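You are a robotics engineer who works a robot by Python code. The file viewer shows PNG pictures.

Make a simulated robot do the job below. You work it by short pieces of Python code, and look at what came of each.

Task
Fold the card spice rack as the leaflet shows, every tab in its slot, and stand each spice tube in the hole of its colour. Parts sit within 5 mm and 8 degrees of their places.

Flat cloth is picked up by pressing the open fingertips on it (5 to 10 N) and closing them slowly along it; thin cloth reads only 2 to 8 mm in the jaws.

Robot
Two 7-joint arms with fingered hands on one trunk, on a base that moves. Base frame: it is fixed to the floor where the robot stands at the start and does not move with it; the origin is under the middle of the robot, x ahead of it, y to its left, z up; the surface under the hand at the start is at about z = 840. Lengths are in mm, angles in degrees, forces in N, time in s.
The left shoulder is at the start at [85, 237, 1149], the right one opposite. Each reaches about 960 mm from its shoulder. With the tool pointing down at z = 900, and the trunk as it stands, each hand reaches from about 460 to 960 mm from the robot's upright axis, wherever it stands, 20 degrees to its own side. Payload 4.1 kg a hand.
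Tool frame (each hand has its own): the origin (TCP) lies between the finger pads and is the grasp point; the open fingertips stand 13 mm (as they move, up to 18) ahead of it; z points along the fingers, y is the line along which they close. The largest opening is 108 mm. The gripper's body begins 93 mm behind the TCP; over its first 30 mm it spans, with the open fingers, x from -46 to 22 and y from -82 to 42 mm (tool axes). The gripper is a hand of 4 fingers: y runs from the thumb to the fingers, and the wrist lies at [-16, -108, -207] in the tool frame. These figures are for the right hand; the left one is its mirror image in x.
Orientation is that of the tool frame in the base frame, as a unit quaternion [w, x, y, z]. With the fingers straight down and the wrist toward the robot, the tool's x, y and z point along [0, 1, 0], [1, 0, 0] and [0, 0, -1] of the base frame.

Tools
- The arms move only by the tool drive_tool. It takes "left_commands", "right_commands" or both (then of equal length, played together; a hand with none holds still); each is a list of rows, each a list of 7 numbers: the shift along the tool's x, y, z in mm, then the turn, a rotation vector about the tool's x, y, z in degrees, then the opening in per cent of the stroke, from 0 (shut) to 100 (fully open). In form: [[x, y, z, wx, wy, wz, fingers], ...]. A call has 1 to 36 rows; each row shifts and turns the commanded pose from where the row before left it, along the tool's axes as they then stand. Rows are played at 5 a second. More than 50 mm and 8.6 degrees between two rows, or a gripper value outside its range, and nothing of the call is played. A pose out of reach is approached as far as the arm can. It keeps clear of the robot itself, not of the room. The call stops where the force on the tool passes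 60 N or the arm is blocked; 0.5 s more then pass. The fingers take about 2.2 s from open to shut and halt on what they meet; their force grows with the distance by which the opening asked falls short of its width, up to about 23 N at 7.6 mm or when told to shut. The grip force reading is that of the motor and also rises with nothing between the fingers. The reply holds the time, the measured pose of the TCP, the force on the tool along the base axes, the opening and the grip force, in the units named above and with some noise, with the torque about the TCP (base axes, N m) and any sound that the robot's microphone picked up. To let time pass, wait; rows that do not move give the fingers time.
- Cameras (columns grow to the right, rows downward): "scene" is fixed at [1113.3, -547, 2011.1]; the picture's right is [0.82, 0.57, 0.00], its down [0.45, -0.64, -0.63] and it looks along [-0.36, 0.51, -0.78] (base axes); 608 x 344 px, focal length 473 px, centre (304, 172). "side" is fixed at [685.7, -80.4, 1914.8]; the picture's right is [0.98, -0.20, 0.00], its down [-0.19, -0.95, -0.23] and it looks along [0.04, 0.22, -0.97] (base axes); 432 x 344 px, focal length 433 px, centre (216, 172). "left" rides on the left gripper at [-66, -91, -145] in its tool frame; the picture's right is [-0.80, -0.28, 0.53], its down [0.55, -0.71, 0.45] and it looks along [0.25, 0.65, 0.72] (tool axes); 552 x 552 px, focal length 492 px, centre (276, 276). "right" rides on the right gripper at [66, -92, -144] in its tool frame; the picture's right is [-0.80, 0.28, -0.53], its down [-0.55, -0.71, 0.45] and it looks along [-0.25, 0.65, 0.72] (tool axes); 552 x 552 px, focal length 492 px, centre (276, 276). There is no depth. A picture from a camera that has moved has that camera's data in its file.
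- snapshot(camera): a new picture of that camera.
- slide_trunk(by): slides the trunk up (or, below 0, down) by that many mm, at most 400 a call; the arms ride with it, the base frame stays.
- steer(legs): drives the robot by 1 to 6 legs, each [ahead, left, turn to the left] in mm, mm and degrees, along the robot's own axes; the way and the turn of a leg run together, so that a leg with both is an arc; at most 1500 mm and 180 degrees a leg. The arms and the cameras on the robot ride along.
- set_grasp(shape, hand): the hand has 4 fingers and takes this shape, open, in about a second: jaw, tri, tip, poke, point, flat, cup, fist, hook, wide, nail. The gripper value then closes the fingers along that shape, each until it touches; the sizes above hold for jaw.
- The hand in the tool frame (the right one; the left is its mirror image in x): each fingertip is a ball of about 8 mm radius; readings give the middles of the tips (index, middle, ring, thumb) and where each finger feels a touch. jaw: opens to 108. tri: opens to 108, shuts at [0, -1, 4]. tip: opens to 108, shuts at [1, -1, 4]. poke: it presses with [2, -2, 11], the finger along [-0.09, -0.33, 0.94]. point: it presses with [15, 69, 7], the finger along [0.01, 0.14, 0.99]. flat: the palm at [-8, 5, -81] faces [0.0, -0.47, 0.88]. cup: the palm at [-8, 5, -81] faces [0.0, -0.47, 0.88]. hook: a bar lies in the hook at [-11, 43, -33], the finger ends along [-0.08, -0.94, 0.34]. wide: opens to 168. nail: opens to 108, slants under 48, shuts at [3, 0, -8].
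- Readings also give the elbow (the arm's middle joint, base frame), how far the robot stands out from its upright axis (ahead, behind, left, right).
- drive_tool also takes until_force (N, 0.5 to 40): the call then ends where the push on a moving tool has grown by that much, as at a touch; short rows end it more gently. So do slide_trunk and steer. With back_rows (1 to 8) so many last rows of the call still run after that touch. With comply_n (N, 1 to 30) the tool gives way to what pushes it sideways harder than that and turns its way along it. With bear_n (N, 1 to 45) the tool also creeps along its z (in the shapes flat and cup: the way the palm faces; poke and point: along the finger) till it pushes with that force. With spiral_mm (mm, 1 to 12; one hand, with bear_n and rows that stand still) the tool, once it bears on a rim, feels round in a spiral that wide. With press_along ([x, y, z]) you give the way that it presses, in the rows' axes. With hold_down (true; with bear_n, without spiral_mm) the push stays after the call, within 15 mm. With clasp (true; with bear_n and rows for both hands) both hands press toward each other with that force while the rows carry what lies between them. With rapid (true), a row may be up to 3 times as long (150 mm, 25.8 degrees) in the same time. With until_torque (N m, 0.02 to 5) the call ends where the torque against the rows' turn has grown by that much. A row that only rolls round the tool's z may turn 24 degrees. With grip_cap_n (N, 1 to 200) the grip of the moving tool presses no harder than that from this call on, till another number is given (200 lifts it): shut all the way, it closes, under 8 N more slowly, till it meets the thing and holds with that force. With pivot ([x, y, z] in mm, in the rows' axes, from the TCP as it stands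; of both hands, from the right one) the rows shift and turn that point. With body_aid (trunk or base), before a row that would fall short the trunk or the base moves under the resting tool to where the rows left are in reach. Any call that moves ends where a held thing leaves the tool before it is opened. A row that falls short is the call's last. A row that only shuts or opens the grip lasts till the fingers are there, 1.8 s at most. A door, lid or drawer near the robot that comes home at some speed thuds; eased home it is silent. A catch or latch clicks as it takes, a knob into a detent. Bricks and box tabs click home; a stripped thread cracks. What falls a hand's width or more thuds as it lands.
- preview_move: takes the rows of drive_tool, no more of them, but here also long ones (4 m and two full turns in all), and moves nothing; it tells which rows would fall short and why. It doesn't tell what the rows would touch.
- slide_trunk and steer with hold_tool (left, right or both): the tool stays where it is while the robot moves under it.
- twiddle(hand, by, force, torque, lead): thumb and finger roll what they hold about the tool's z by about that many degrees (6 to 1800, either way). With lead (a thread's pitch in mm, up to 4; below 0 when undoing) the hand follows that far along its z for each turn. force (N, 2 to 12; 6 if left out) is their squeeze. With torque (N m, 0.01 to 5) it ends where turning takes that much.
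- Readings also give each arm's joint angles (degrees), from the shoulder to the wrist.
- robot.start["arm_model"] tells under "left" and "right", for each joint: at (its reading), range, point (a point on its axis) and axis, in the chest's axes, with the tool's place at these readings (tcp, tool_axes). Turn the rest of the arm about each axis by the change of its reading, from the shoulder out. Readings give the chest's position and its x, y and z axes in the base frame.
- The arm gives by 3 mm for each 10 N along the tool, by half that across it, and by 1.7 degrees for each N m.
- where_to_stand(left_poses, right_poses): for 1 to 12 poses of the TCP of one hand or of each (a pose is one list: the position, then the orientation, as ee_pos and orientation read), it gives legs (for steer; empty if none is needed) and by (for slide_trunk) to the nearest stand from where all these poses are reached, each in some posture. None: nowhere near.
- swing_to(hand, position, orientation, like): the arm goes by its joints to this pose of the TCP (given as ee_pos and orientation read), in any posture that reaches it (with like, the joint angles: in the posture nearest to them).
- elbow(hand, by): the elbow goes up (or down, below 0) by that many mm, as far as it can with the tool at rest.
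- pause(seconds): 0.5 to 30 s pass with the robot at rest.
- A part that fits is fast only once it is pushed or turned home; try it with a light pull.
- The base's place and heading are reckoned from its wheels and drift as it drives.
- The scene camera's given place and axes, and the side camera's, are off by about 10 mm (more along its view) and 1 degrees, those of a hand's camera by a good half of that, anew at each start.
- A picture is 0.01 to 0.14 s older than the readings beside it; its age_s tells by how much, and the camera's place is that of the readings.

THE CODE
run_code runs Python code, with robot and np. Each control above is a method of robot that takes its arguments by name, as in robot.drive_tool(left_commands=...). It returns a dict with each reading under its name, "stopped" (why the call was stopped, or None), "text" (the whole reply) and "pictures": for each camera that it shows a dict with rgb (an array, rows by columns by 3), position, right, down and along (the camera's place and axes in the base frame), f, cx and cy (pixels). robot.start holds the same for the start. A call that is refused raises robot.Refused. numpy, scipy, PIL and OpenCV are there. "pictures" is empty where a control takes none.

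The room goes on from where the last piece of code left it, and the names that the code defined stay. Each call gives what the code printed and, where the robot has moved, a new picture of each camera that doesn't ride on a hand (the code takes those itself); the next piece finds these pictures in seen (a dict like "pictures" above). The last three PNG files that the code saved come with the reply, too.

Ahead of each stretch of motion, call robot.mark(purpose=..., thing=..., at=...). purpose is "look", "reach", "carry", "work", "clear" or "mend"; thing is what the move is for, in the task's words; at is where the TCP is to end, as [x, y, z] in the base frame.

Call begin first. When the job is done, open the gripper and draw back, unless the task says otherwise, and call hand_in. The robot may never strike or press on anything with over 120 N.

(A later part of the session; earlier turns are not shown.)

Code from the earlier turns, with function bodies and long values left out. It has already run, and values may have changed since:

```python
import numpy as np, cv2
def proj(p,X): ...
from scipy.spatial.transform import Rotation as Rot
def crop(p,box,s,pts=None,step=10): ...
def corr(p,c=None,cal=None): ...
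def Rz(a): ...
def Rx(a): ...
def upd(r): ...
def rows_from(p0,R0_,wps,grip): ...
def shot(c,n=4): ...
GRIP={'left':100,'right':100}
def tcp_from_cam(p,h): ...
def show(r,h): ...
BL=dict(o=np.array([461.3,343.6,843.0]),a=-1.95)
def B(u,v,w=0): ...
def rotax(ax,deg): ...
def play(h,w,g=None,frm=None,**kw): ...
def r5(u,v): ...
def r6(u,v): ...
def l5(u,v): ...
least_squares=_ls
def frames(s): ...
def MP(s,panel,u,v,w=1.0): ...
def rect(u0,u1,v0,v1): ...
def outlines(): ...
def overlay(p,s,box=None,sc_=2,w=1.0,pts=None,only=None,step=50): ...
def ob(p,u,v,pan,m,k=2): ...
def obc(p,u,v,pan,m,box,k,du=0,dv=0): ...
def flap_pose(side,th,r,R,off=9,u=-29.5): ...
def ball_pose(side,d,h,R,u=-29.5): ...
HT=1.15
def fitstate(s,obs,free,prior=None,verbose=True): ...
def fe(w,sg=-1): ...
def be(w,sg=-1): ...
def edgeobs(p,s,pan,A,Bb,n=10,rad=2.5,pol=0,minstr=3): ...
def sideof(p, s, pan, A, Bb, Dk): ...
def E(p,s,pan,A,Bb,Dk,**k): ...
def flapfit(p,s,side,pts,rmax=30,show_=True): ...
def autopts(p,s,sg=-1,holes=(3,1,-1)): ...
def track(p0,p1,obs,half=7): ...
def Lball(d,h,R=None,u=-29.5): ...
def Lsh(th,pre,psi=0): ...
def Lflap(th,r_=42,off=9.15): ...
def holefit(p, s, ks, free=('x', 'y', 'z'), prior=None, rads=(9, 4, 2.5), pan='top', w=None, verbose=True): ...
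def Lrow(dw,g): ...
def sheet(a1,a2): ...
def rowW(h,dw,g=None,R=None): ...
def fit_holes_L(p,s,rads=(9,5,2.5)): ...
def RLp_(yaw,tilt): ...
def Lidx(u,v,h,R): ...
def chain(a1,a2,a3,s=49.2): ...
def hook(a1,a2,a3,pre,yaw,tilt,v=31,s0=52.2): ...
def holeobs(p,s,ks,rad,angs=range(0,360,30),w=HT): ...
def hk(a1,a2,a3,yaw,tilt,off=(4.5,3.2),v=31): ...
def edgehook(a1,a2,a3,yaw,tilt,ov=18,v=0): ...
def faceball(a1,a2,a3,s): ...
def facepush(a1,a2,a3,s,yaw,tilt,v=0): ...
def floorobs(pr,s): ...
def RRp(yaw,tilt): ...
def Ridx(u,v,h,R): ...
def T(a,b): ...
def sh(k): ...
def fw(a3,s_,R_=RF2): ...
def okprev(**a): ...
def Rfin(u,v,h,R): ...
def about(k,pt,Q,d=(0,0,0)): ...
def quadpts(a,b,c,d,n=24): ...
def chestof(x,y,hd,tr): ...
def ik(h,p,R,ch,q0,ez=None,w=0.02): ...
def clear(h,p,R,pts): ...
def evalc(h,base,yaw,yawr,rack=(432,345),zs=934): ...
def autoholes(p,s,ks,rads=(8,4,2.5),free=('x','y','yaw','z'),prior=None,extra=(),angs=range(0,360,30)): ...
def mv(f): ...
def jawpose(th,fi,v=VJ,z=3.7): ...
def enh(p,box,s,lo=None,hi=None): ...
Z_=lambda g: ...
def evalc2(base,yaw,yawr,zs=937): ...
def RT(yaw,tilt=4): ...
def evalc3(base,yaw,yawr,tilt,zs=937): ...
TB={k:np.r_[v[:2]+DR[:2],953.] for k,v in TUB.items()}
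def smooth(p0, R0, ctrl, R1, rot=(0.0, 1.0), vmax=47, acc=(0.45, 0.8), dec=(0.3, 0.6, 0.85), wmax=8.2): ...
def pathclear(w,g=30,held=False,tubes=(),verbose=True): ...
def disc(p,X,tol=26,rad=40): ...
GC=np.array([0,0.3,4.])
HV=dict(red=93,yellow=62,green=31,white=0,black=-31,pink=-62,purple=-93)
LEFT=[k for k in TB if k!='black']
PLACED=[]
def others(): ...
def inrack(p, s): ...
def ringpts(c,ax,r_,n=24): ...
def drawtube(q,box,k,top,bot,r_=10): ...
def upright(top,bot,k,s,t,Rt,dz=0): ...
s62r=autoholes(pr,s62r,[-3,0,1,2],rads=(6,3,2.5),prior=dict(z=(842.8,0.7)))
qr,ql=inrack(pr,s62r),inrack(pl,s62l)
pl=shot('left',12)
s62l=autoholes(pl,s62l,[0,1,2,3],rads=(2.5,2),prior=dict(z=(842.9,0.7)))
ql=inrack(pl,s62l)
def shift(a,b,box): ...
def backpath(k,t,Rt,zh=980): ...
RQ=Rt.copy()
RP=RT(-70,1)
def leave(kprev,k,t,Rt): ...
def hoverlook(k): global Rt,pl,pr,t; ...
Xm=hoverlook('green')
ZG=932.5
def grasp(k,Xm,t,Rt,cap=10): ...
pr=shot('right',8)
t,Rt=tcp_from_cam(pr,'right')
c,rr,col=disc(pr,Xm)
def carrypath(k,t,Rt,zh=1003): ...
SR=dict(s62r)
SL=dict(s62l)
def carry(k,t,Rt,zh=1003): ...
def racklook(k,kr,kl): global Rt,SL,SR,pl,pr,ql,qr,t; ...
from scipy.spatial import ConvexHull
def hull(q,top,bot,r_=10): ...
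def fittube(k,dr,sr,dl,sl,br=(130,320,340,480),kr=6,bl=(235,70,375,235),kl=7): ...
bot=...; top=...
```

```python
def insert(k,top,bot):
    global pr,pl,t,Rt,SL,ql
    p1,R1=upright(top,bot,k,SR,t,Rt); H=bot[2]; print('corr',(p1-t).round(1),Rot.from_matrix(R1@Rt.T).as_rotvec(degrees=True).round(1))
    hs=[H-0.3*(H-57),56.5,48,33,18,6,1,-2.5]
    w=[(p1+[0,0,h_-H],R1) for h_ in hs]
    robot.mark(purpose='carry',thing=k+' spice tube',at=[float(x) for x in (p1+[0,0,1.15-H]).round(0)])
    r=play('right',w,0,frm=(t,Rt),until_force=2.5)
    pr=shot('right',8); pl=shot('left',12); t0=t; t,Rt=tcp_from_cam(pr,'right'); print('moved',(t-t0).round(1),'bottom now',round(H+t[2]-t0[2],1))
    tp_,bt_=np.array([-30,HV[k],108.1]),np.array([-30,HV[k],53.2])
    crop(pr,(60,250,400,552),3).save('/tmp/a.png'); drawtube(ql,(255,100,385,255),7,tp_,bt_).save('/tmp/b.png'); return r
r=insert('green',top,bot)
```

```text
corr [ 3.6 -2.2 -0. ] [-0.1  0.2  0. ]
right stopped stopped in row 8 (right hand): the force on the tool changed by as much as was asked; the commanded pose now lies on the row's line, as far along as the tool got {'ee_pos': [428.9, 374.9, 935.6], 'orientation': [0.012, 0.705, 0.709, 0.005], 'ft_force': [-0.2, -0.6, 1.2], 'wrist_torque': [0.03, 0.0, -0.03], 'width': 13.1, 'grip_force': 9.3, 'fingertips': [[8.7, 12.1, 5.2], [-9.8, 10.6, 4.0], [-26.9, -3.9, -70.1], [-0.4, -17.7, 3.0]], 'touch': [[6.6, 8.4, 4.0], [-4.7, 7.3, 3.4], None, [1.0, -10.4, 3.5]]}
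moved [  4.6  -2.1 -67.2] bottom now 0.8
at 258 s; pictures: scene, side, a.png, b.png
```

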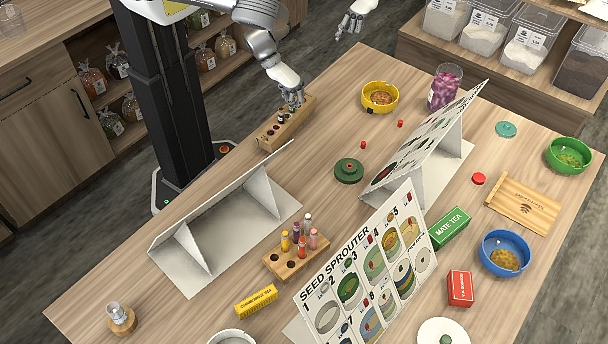

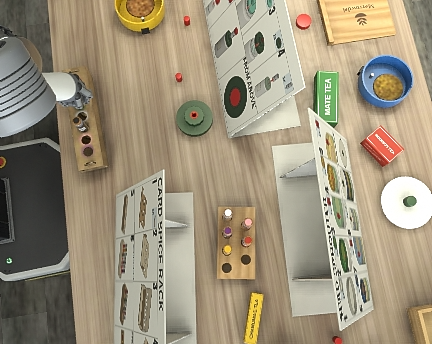

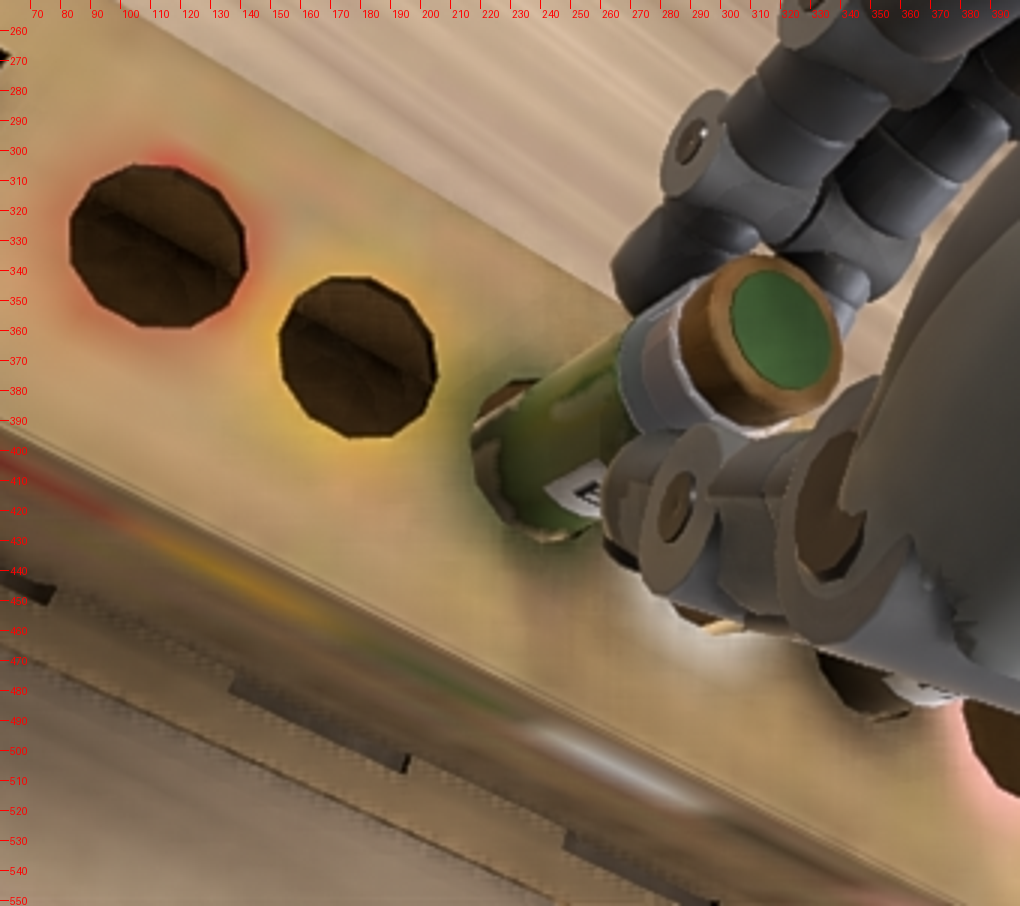

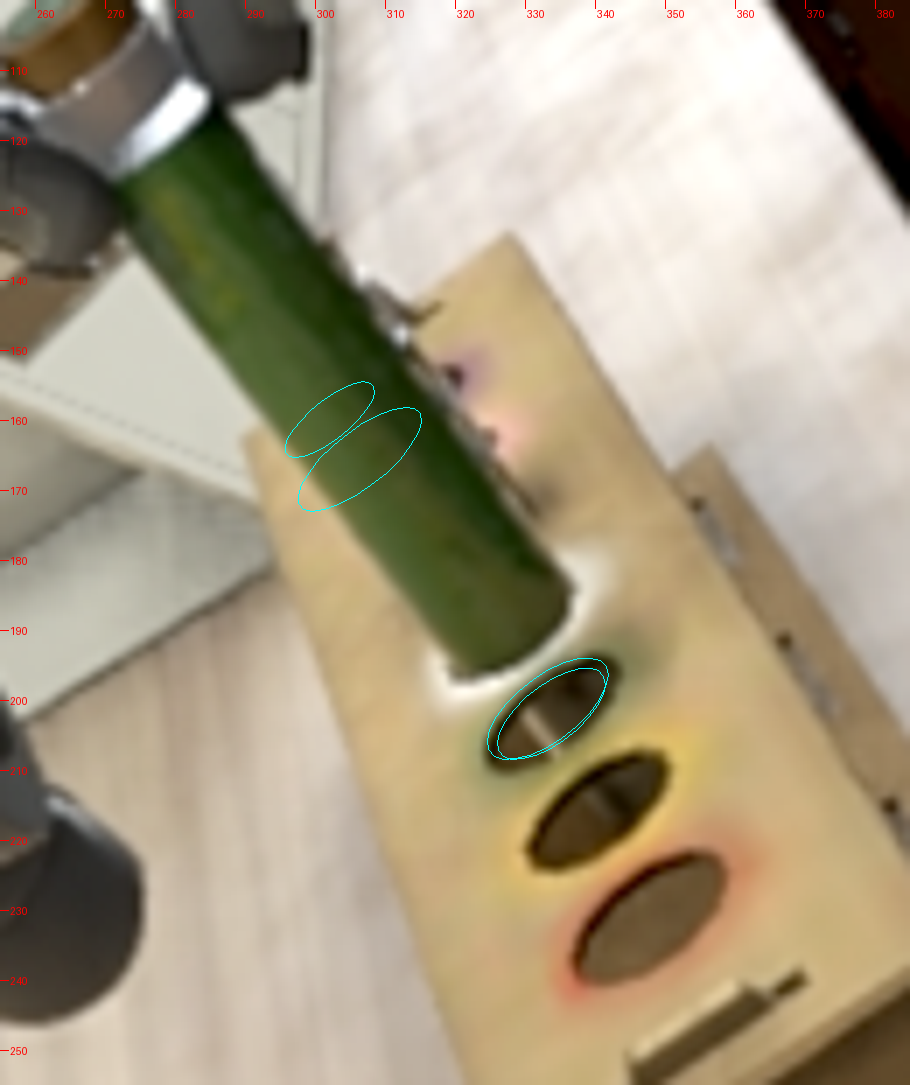

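```python
PLACED.append('green'); RQ0=Rt.copy(); RP=RT(-70,3)
r=leave('green','yellow',t,Rt); Xm=hoverlook('yellow')
```

```text
clearance (2, 'Tth', 0) (14, 'Tth', 14)
every row is in reach
33.7 None
right stopped None {'ee_pos': [717.5, -47.6, 981.7], 'orientation': [0.008, 0.985, 0.172, -0.027], 'ft_force': [-0.2, 0.0, -0.5], 'wrist_torque': [0.01, 0.04, 0.0], 'width': 33.8, 'grip_force': 0.1, 'fingertips': [[8.8, 24.2, 3.9], [-9.1, 23.9, 3.8], [-26.7, -6.8, -59.8], [-1.7, -24.7, 2.9]]}
[455.9, -80.6, 1407.2] [84.8, 42.1, -115.4, 61.7, -103.3, 68.7, -63.9]
tcp [718.  -48.6 982.5] yellow [720.1 -46.7 953. ] [-1.  -0.4 -0. ] [7.25 7.32] [228. 175.  57.]
at 264 s; pictures: scene, side, a.png, b.png
```

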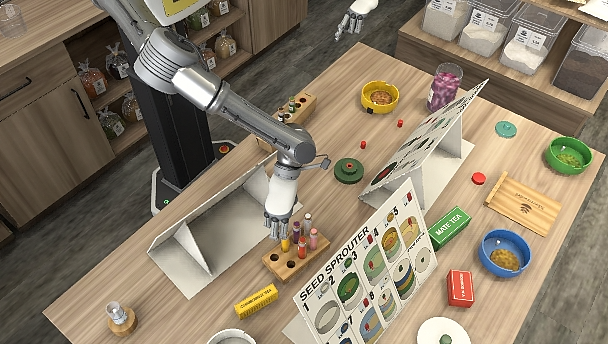

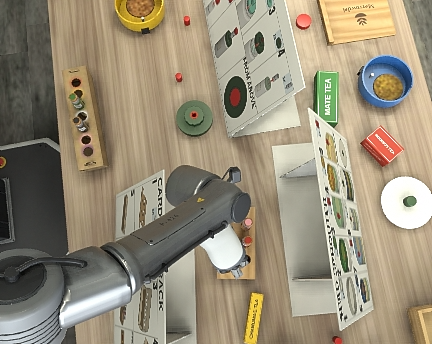

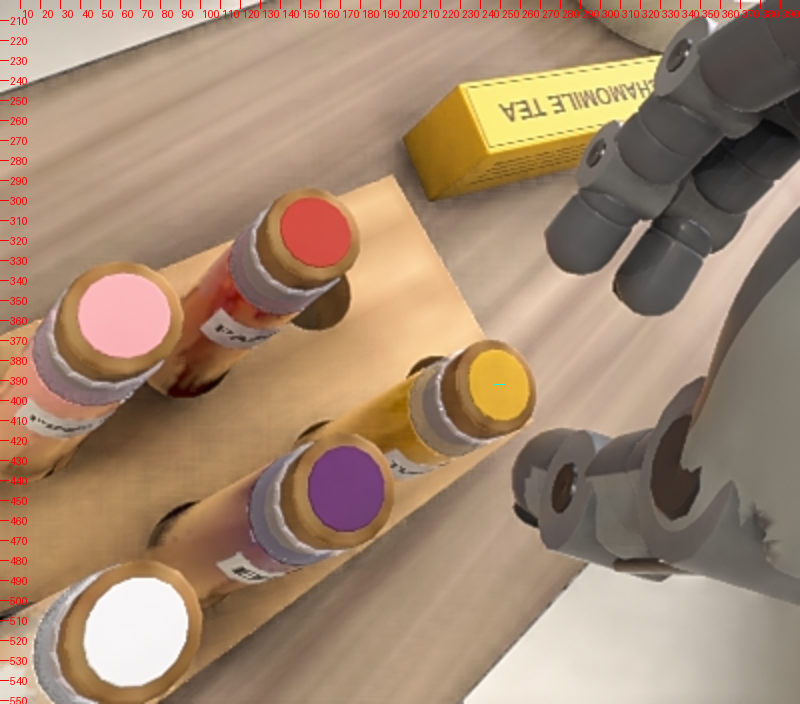

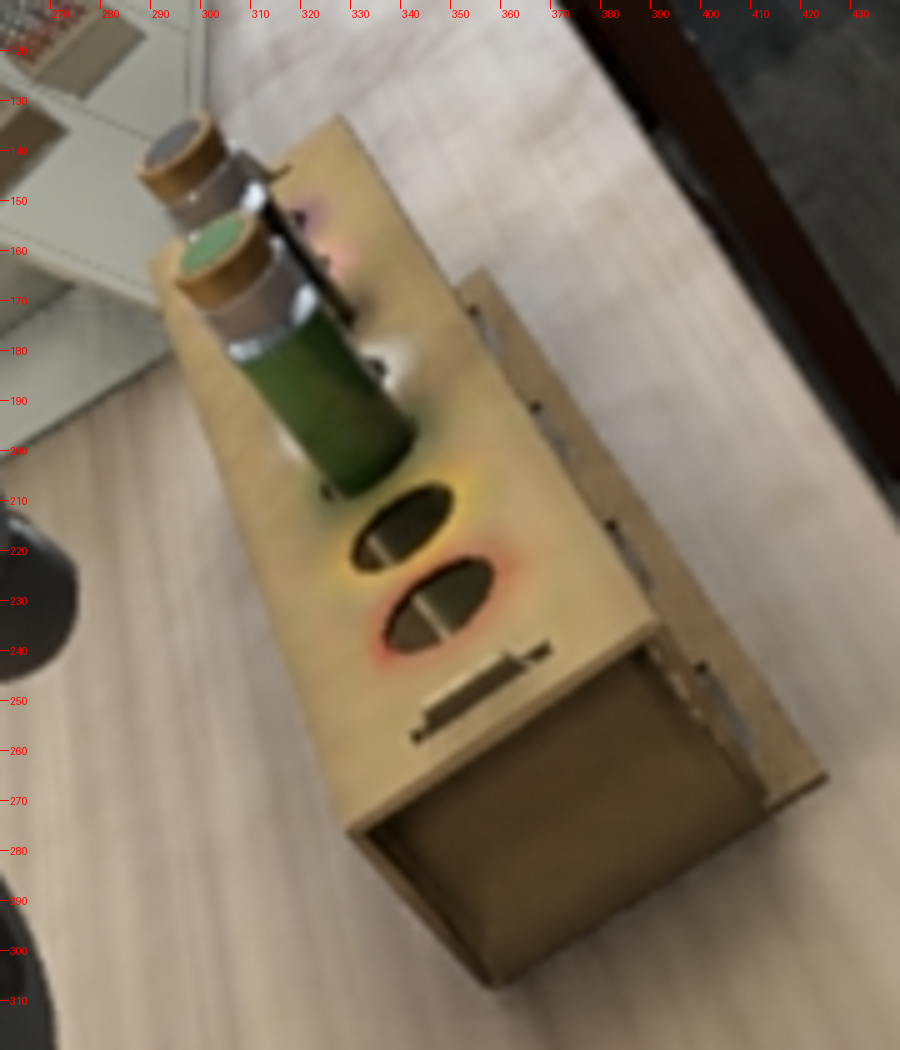

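```python
def backpath(k,t,Rt,zh=980):
    X=TB[k]-RP@GC; x,y=t[:2]
    ctrl=[(x,y,985),(x,y,1030),(x+60,y-0.2*(y-265),1040),(660,255,1048),(735,150,1048),((X[0]+730)/2,X[1]+55,1045),(X[0],X[1],1035),(X[0],X[1],zh)]
    return smooth(t,Rt,ctrl,RP,rot=(0.14,0.8),acc=(0.4,0.75))
def gripok(r):
    tc=r.get('right_touch') or [None]*4
    return r['stopped'] is None and 10<r['right_width']<16 and all(tc[i] is not None for i in(0,1,3)) and np.linalg.norm(r['right_mean force'])<3
def pickcarry(k,kr,kl,zh=1000):
    global t,Rt,pr
    r=grasp(k,Xm,t,Rt)
    pr=shot('right',6); t,Rt=tcp_from_cam(pr,'right'); c,rr,col=disc(pr,Xm); print(t.round(1),rr.round(2),proj(corr(pr),c).round(1),'top in tool',(Rt.T@(c-t)).round(1))
    if not gripok(r): crop(corr(pr),(60,250,400,552),3,pts=[Xm]).save('/tmp/a.png'); print('CHECK'); return
    if carry(k,t,Rt,zh) is None: return
    racklook(k,kr,kl)
    overlay(pr,SR,(0,200,400,552),3,-HT,only=['top']).save('/tmp/a.png'); enh(pr,(130,320,340,480),6).save('/tmp/b.png'); enh(pl,BLX,7).save('/tmp/c.png')
BLX=(240,85,380,250)
RQ=Rx(-1.3)@RQ0
pickcarry('yellow',[0,3],[2,3])
```

```text
corr [  2.2   2.2 -46. ]
right stopped None {'ee_pos': [719.9, -45.1, 935.8], 'orientation': [0.007, 0.984, 0.176, -0.025], 'ft_force': [-0.4, 0.9, 0.0], 'mean force': [0.11, -0.2, 0.23], 'wrist_torque': [-0.02, -0.02, 0.01], 'width': 8.4, 'grip_force': 7.5, 'fingertips': [[11.1, 12.1, 4.6], [-9.8, 11.0, 3.6], [-26.9, -6.7, -64.2], [-0.2, -17.2, 3.6]], 'touch': [[8.0, 7.1, 4.4], [-6.4, 6.6, 3.3], None, [1.0, -11.3, 4.5]]}
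[720.4 -46.1 934.7] [7.   7.43] [325.5 358.9] top in tool [  0.3  -0.9 -18.3]
CHECK
at 266 s; pictures: scene, side, a.png
```

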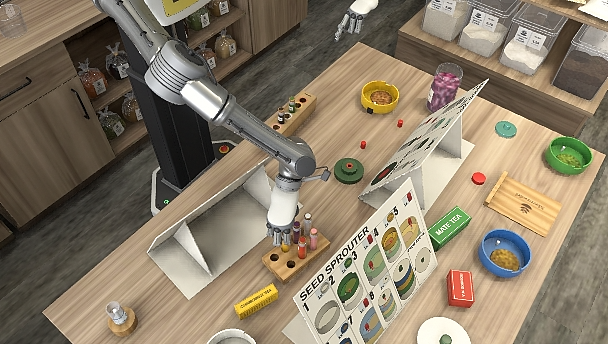

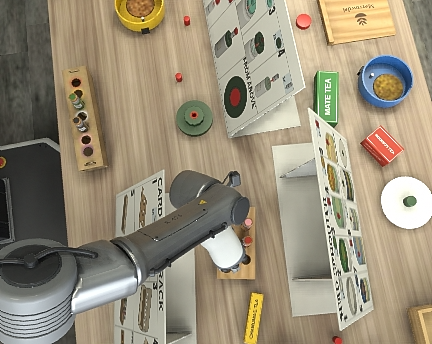

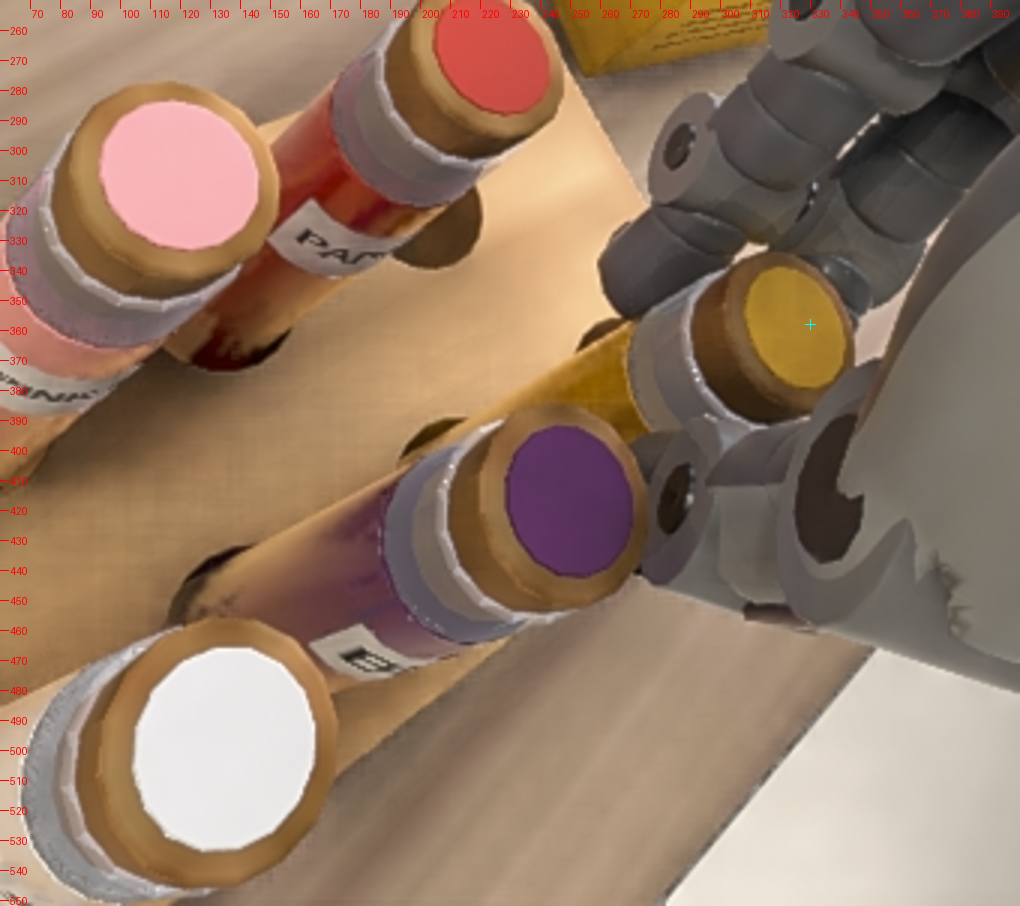

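```python
def carrylook(k,kr,kl,zh=998):
    if carry(k,t,Rt,zh) is None: return
    racklook(k,kr,kl)
    overlay(pr,SR,(0,200,400,552),3,-HT,only=['top']).save('/tmp/a.png'); enh(pr,(130,320,340,480),6).save('/tmp/b.png'); enh(pl,BLX,7).save('/tmp/c.png')
carrylook('yellow',[3],[2,3])
```

```text
clearance (8, 'Tth', 0) (11, 'Ttube', 14) 20
every row is in reach
right stopped None {'ee_pos': [433.2, 407.7, 1000.9], 'orientation': [0.016, 0.705, 0.709, -0.002], 'ft_force': [0.0, 0.1, -0.5], 'wrist_torque': [0.02, -0.02, -0.01], 'width': 7.7, 'grip_force': 9.9, 'fingertips': [[10.0, 12.2, 5.0], [-9.8, 11.0, 3.6], [-28.1, -5.0, -71.1], [-0.2, -17.2, 3.6]], 'touch': [[6.5, 7.7, 5.2], [-7.0, 5.9, 3.9], None, [0.2, -11.0, 3.6]]}
[452.3, 202.7, 1444.1] [102.6, 2.7, -108.7, 103.9, -124.9, 75.8, -45.2]
24 {'x': 458.98, 'y': 348.46, 'yaw': 2.2, 'z': 851.59}
48 {'x': 459.49, 'y': 349.01, 'yaw': 1.98, 'z': 842.93}
at 271 s; pictures: scene, side, a.png, b.png, c.png
```

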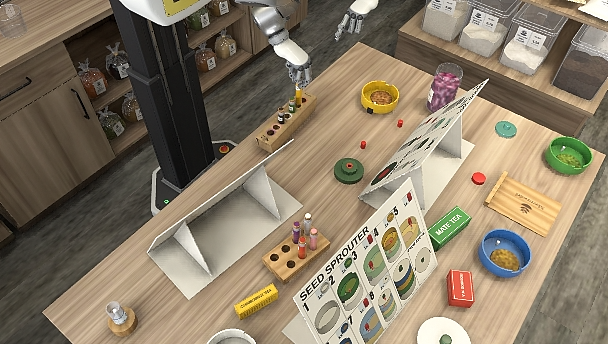

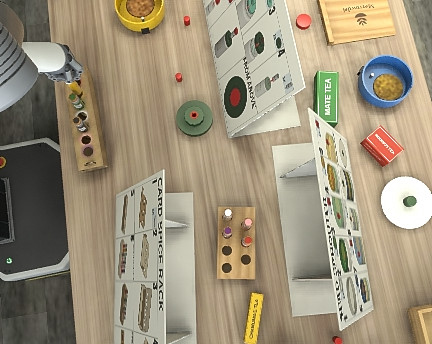

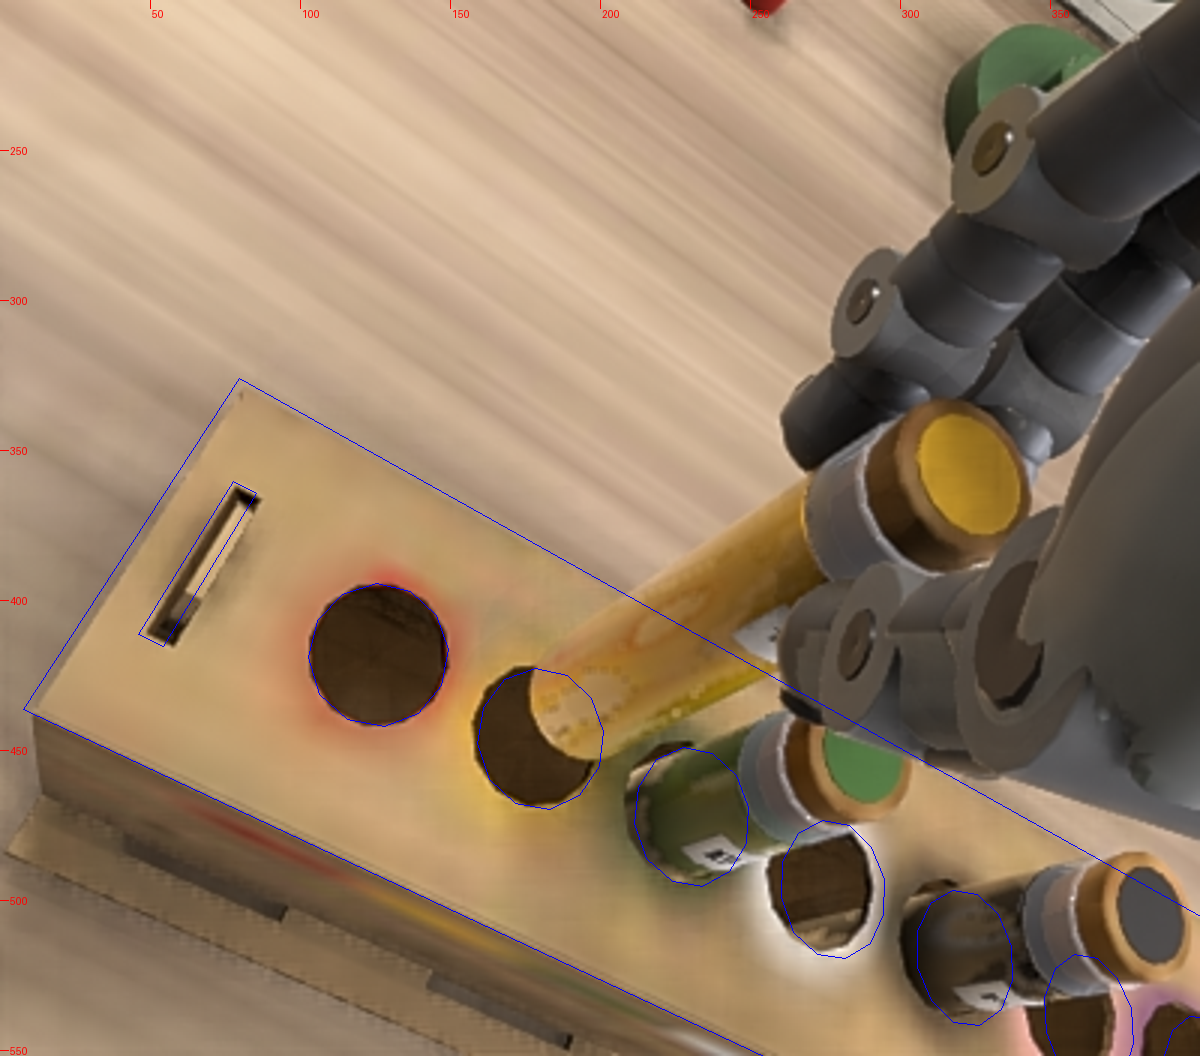

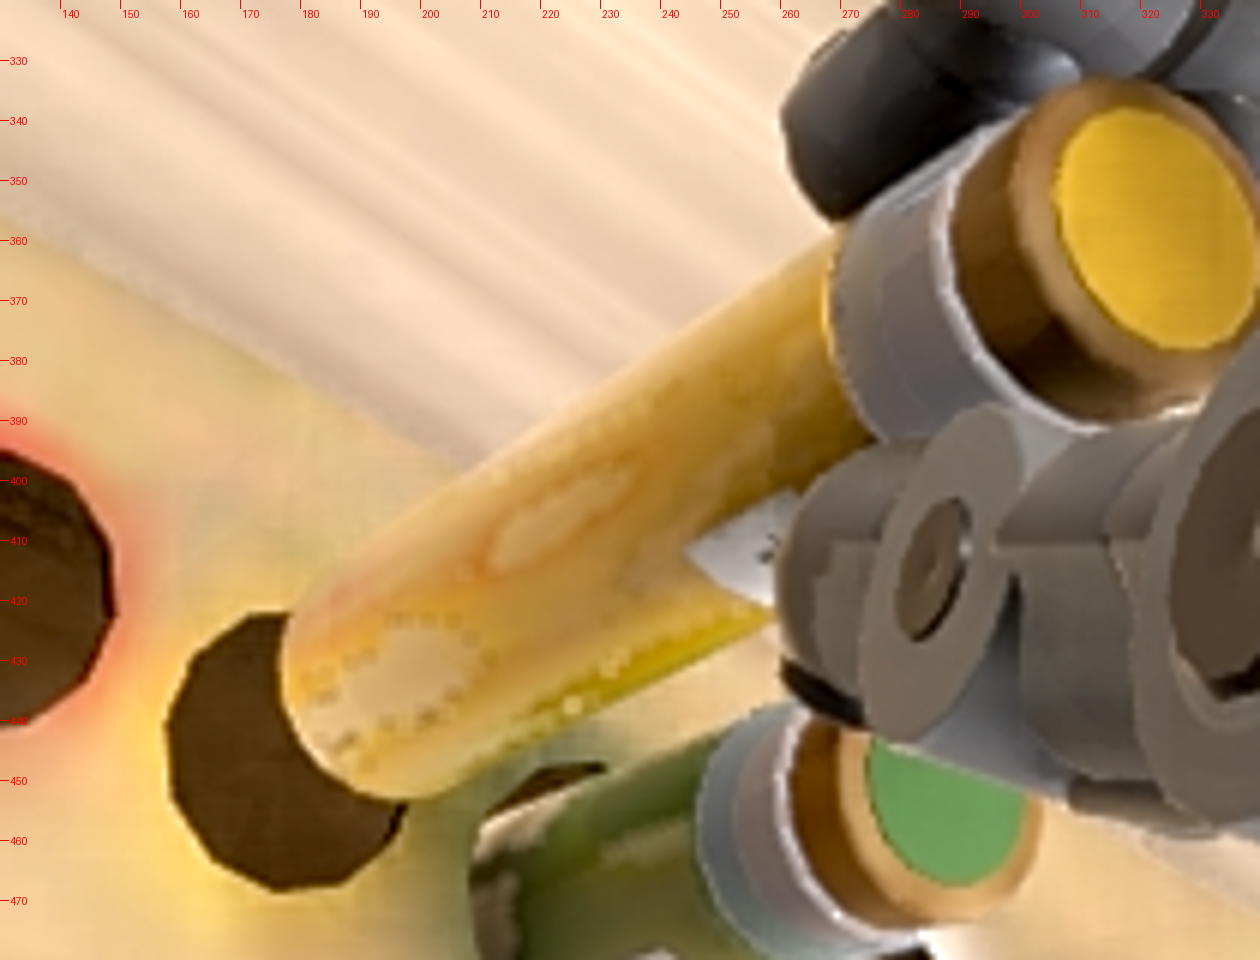

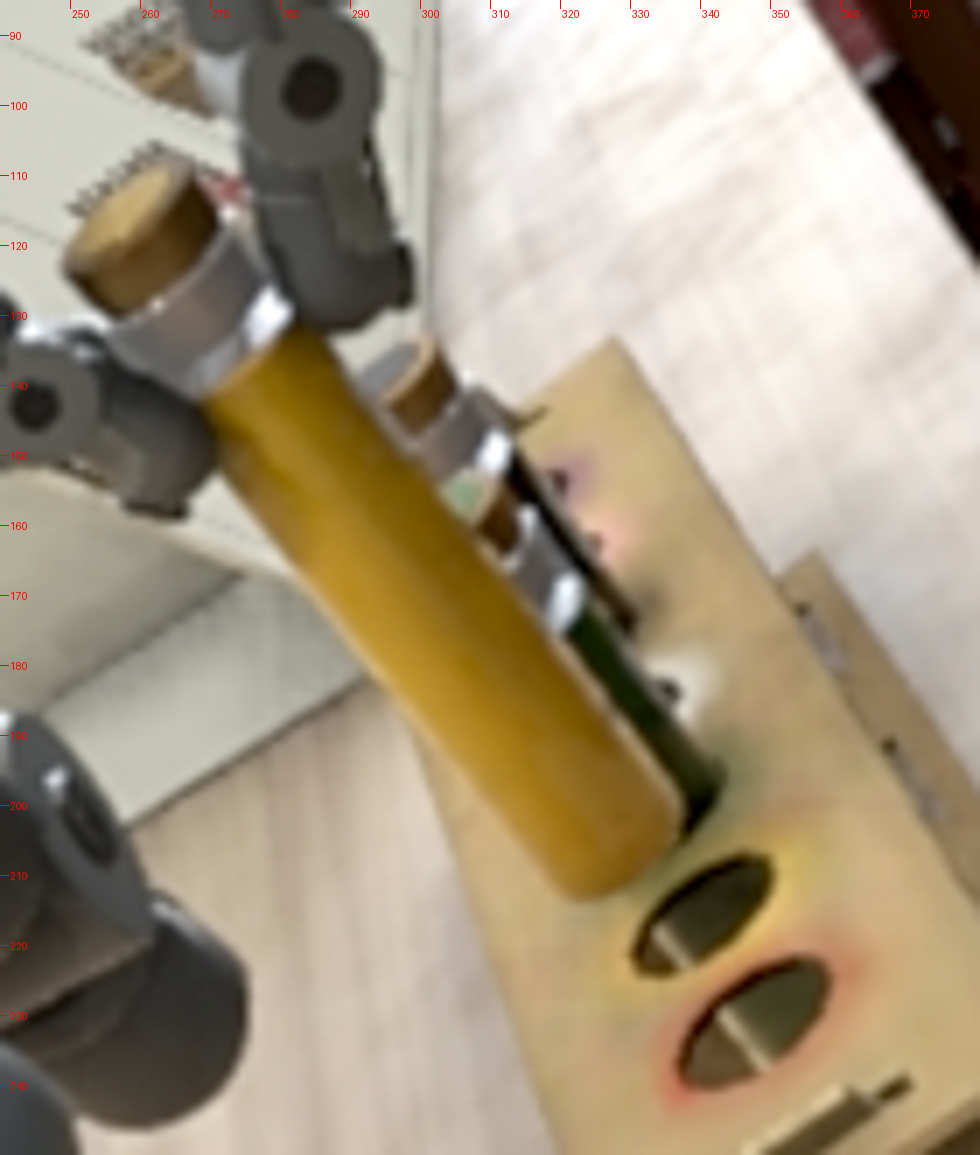

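```python
def fitrack(p,s,held=None,rads=(10,6,3,2.5),zp=843.0):
    s=dict(s,z=zp)
    for rad in rads:
        q=inrack(p,s); H_=[hull(q,np.array([-30,HV[k],116.]),np.array([-30,HV[k],54.]),10.5).equations for k in PLACED]
        if held is not None: H_.append(hull(q,held[0]+[0,0,7],held[1],10.5).equations)
        o=[]
        for k,v in HV.items():
            if k in PLACED: continue
            for a in range(0,360,30):
                A=np.array((82+11.5*np.cos(np.radians(a)),v+11.5*np.sin(np.radians(a)),-HT));Bb=np.array((82+11.5*np.cos(np.radians(a+30)),v+11.5*np.sin(np.radians(a+30)),-HT))
                m=(A+Bb)/2; uv=proj(q,np.array([52-m[0],m[1],53.15]))
                if not(6<uv[0]<546 and 6<uv[1]<546): continue
                if any((e[:,:2]@uv+e[:,2]).max()<2 for e in H_): continue
                if p['cam']=='right' and uv[0]>255 and uv[1]<440+(uv[0]-255)*0.3: continue
                o+=E(p,s,'top',A*.7+Bb*.3,A*.3+Bb*.7,(82,v,-HT),n=2,rad=rad,minstr=2)
        # the tab slots and the floor's front edge fix the scale
        if p['cam']=='right' and rad<=3:
            for v0,v1 in((-110,-20),(-20,60),(60,120)):
                if all(6<c<546 for vv in(v0,v1) for c in proj(q,np.array([-69.2,vv,HT]))): pass
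        s=fitstate(s,o,['x','y','yaw','z'] if rad<=3 else ['x','y'],prior=dict(z=(zp,0.25),yaw=(2.15,0.08)),verbose=False)
    print(p['cam'],len(o),{k:round(s[k],2) for k in('x','y','yaw','z')}); return s
def heldguess(s):
    Q=Rz(s['yaw']); o=np.array([s['x'],s['y'],843.]); T_=Q.T@(t+Rt@np.array([0,-1,-17.])-o); return T_,T_-[0,0,107]
SR=dict(SR,x=461,y=347.5); SR=fitrack(pr,SR,heldguess(SR)); qr=inrack(pr,SR)
overlay(pr,SR,(0,200,400,552),3,-HT,only=['top']).save('/tmp/c.png')
top,bot=fittube('yellow',(1158,228),[(281,660),(287,620),(300,737),(335,778),(385,799),(430,793),(500,757),(690,668),(470,468),(600,385),(790,255)],(133,212),[(552,880),(583,900),(630,882),(668,850),(682,820),(575,662),(425,470),(335,345),(260,545),(340,640),(440,750)],bl=BLX)
```

```text
right 67 {'x': 461.98, 'y': 347.05, 'yaw': 2.3, 'z': 843.47}
top [-25.4  64.3 175.3] bot [-26.4  61.6  68.3] L 107.0 [-0.8 -0.2 -2.7 -0.2 -0.  -0.4  0.2 -0.6 -0.3  0.2  0.3  0.1  1.3  1.3
  0.7  1.1 -0.9 -0.2  0.1  0.6  0.5  0.5  0.2  0.8  1.4  1.  -0.2]
at 271 s; pictures: c.png, a.png, b.png
```

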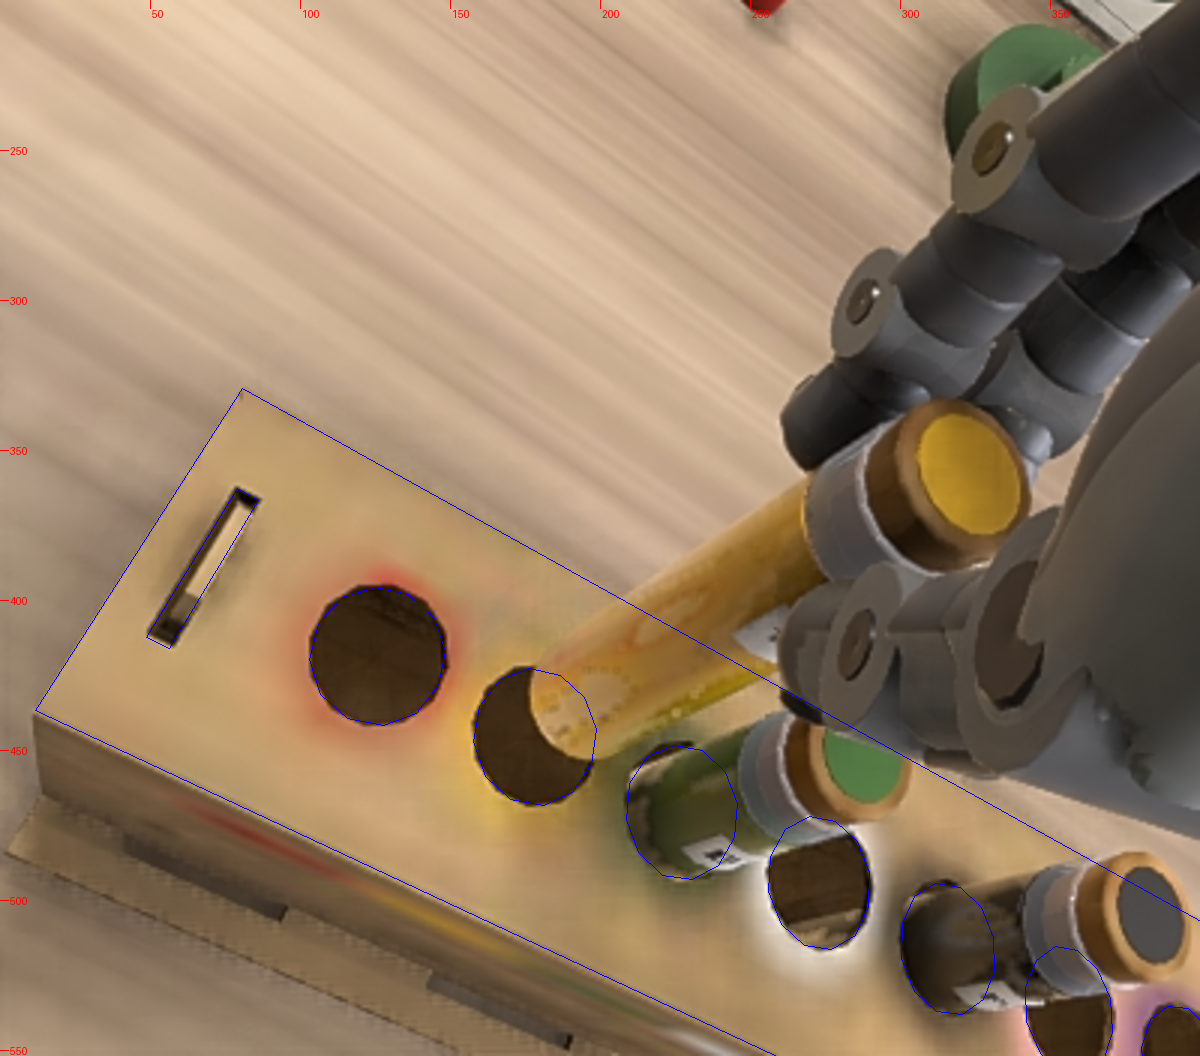

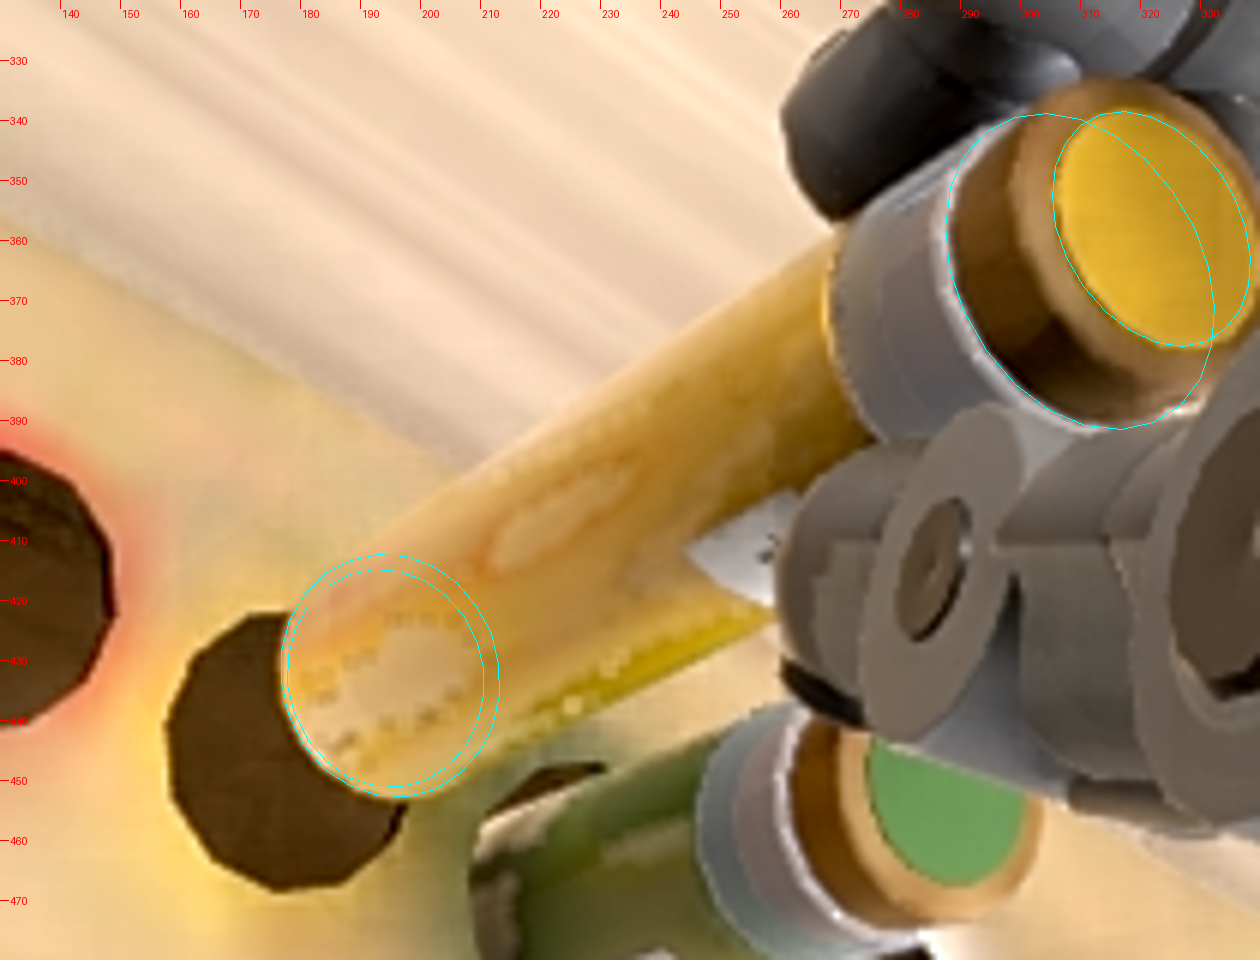

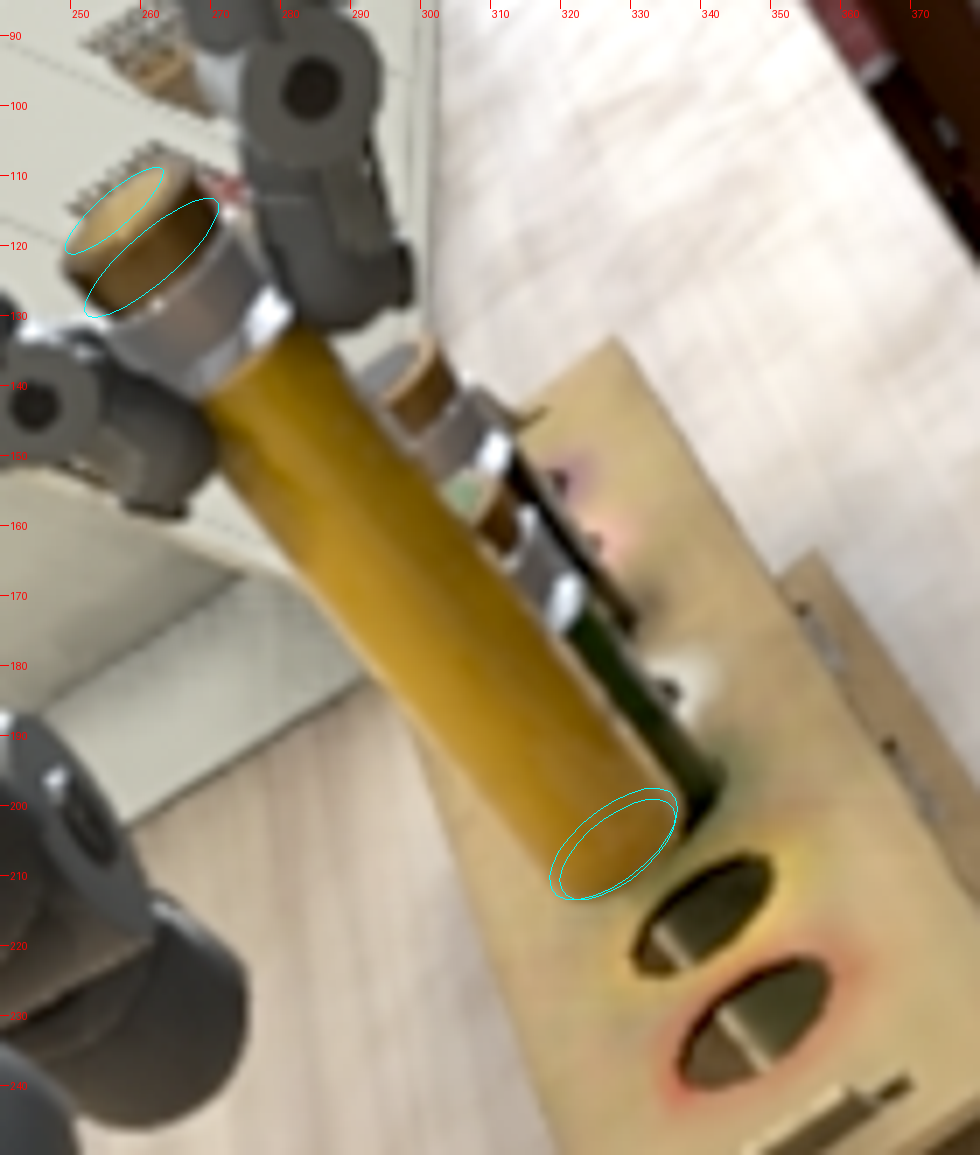

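```python
def insert(k,top,bot):
    global pr,pl,t,Rt,SL,ql
    p1,R1=upright(top,bot,k,SR,t,Rt); H=bot[2]; print('corr',(p1-t).round(1),Rot.from_matrix(R1@Rt.T).as_rotvec(degrees=True).round(1))
    hs=[H-0.3*(H-57),56.5,48,33,18,6,1,-2.5]
    w=[(p1+[0,0,h_-H],R1) for h_ in hs]
    robot.mark(purpose='carry',thing=k+' spice tube',at=[float(x) for x in (p1+[0,0,1.15-H]).round(0)])
    r=play('right',w,0,frm=(t,Rt),until_force=2.5)
    pr=shot('right',8); pl=shot('left',12); t0=t; t,Rt=tcp_from_cam(pr,'right'); print('moved',(t-t0).round(1),'bottom now',round(H+t[2]-t0[2],1))
    tp_,bt_=np.array([-30,HV[k],108.1]),np.array([-30,HV[k],53.2]); q=dict(ql,rgb=pl['rgb'])
    crop(pr,(60,250,400,552),3).save('/tmp/a.png'); drawtube(q,(255,100,385,270),6,tp_,bt_).save('/tmp/b.png'); return r
r=insert('yellow',top,bot)
```

```text
corr [-4.3 -2.1  0. ] [ 1.5 -0.5  0. ]
right stopped stopped in row 8 (right hand): the force on the tool changed by as much as was asked; the commanded pose now lies on the row's line, as far along as the tool got {'ee_pos': [429.3, 406.1, 933.5], 'orientation': [0.011, 0.705, 0.709, 0.009], 'ft_force': [-0.1, -0.1, 1.9], 'wrist_torque': [0.04, 0.02, -0.04], 'width': 9.6, 'grip_force': 9.7, 'fingertips': [[10.1, 9.8, 4.2], [-9.1, 9.5, 4.5], [-28.1, -5.0, -71.1], [0.1, -17.2, 3.3]], 'touch': [[7.1, 6.8, 4.6], [-6.1, 5.9, 4.2], None, [-0.6, -11.0, 3.3]]}
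moved [ -5.2  -3.2 -68.3] bottom now 0.1
at 275 s; pictures: scene, side, a.png, b.png
```

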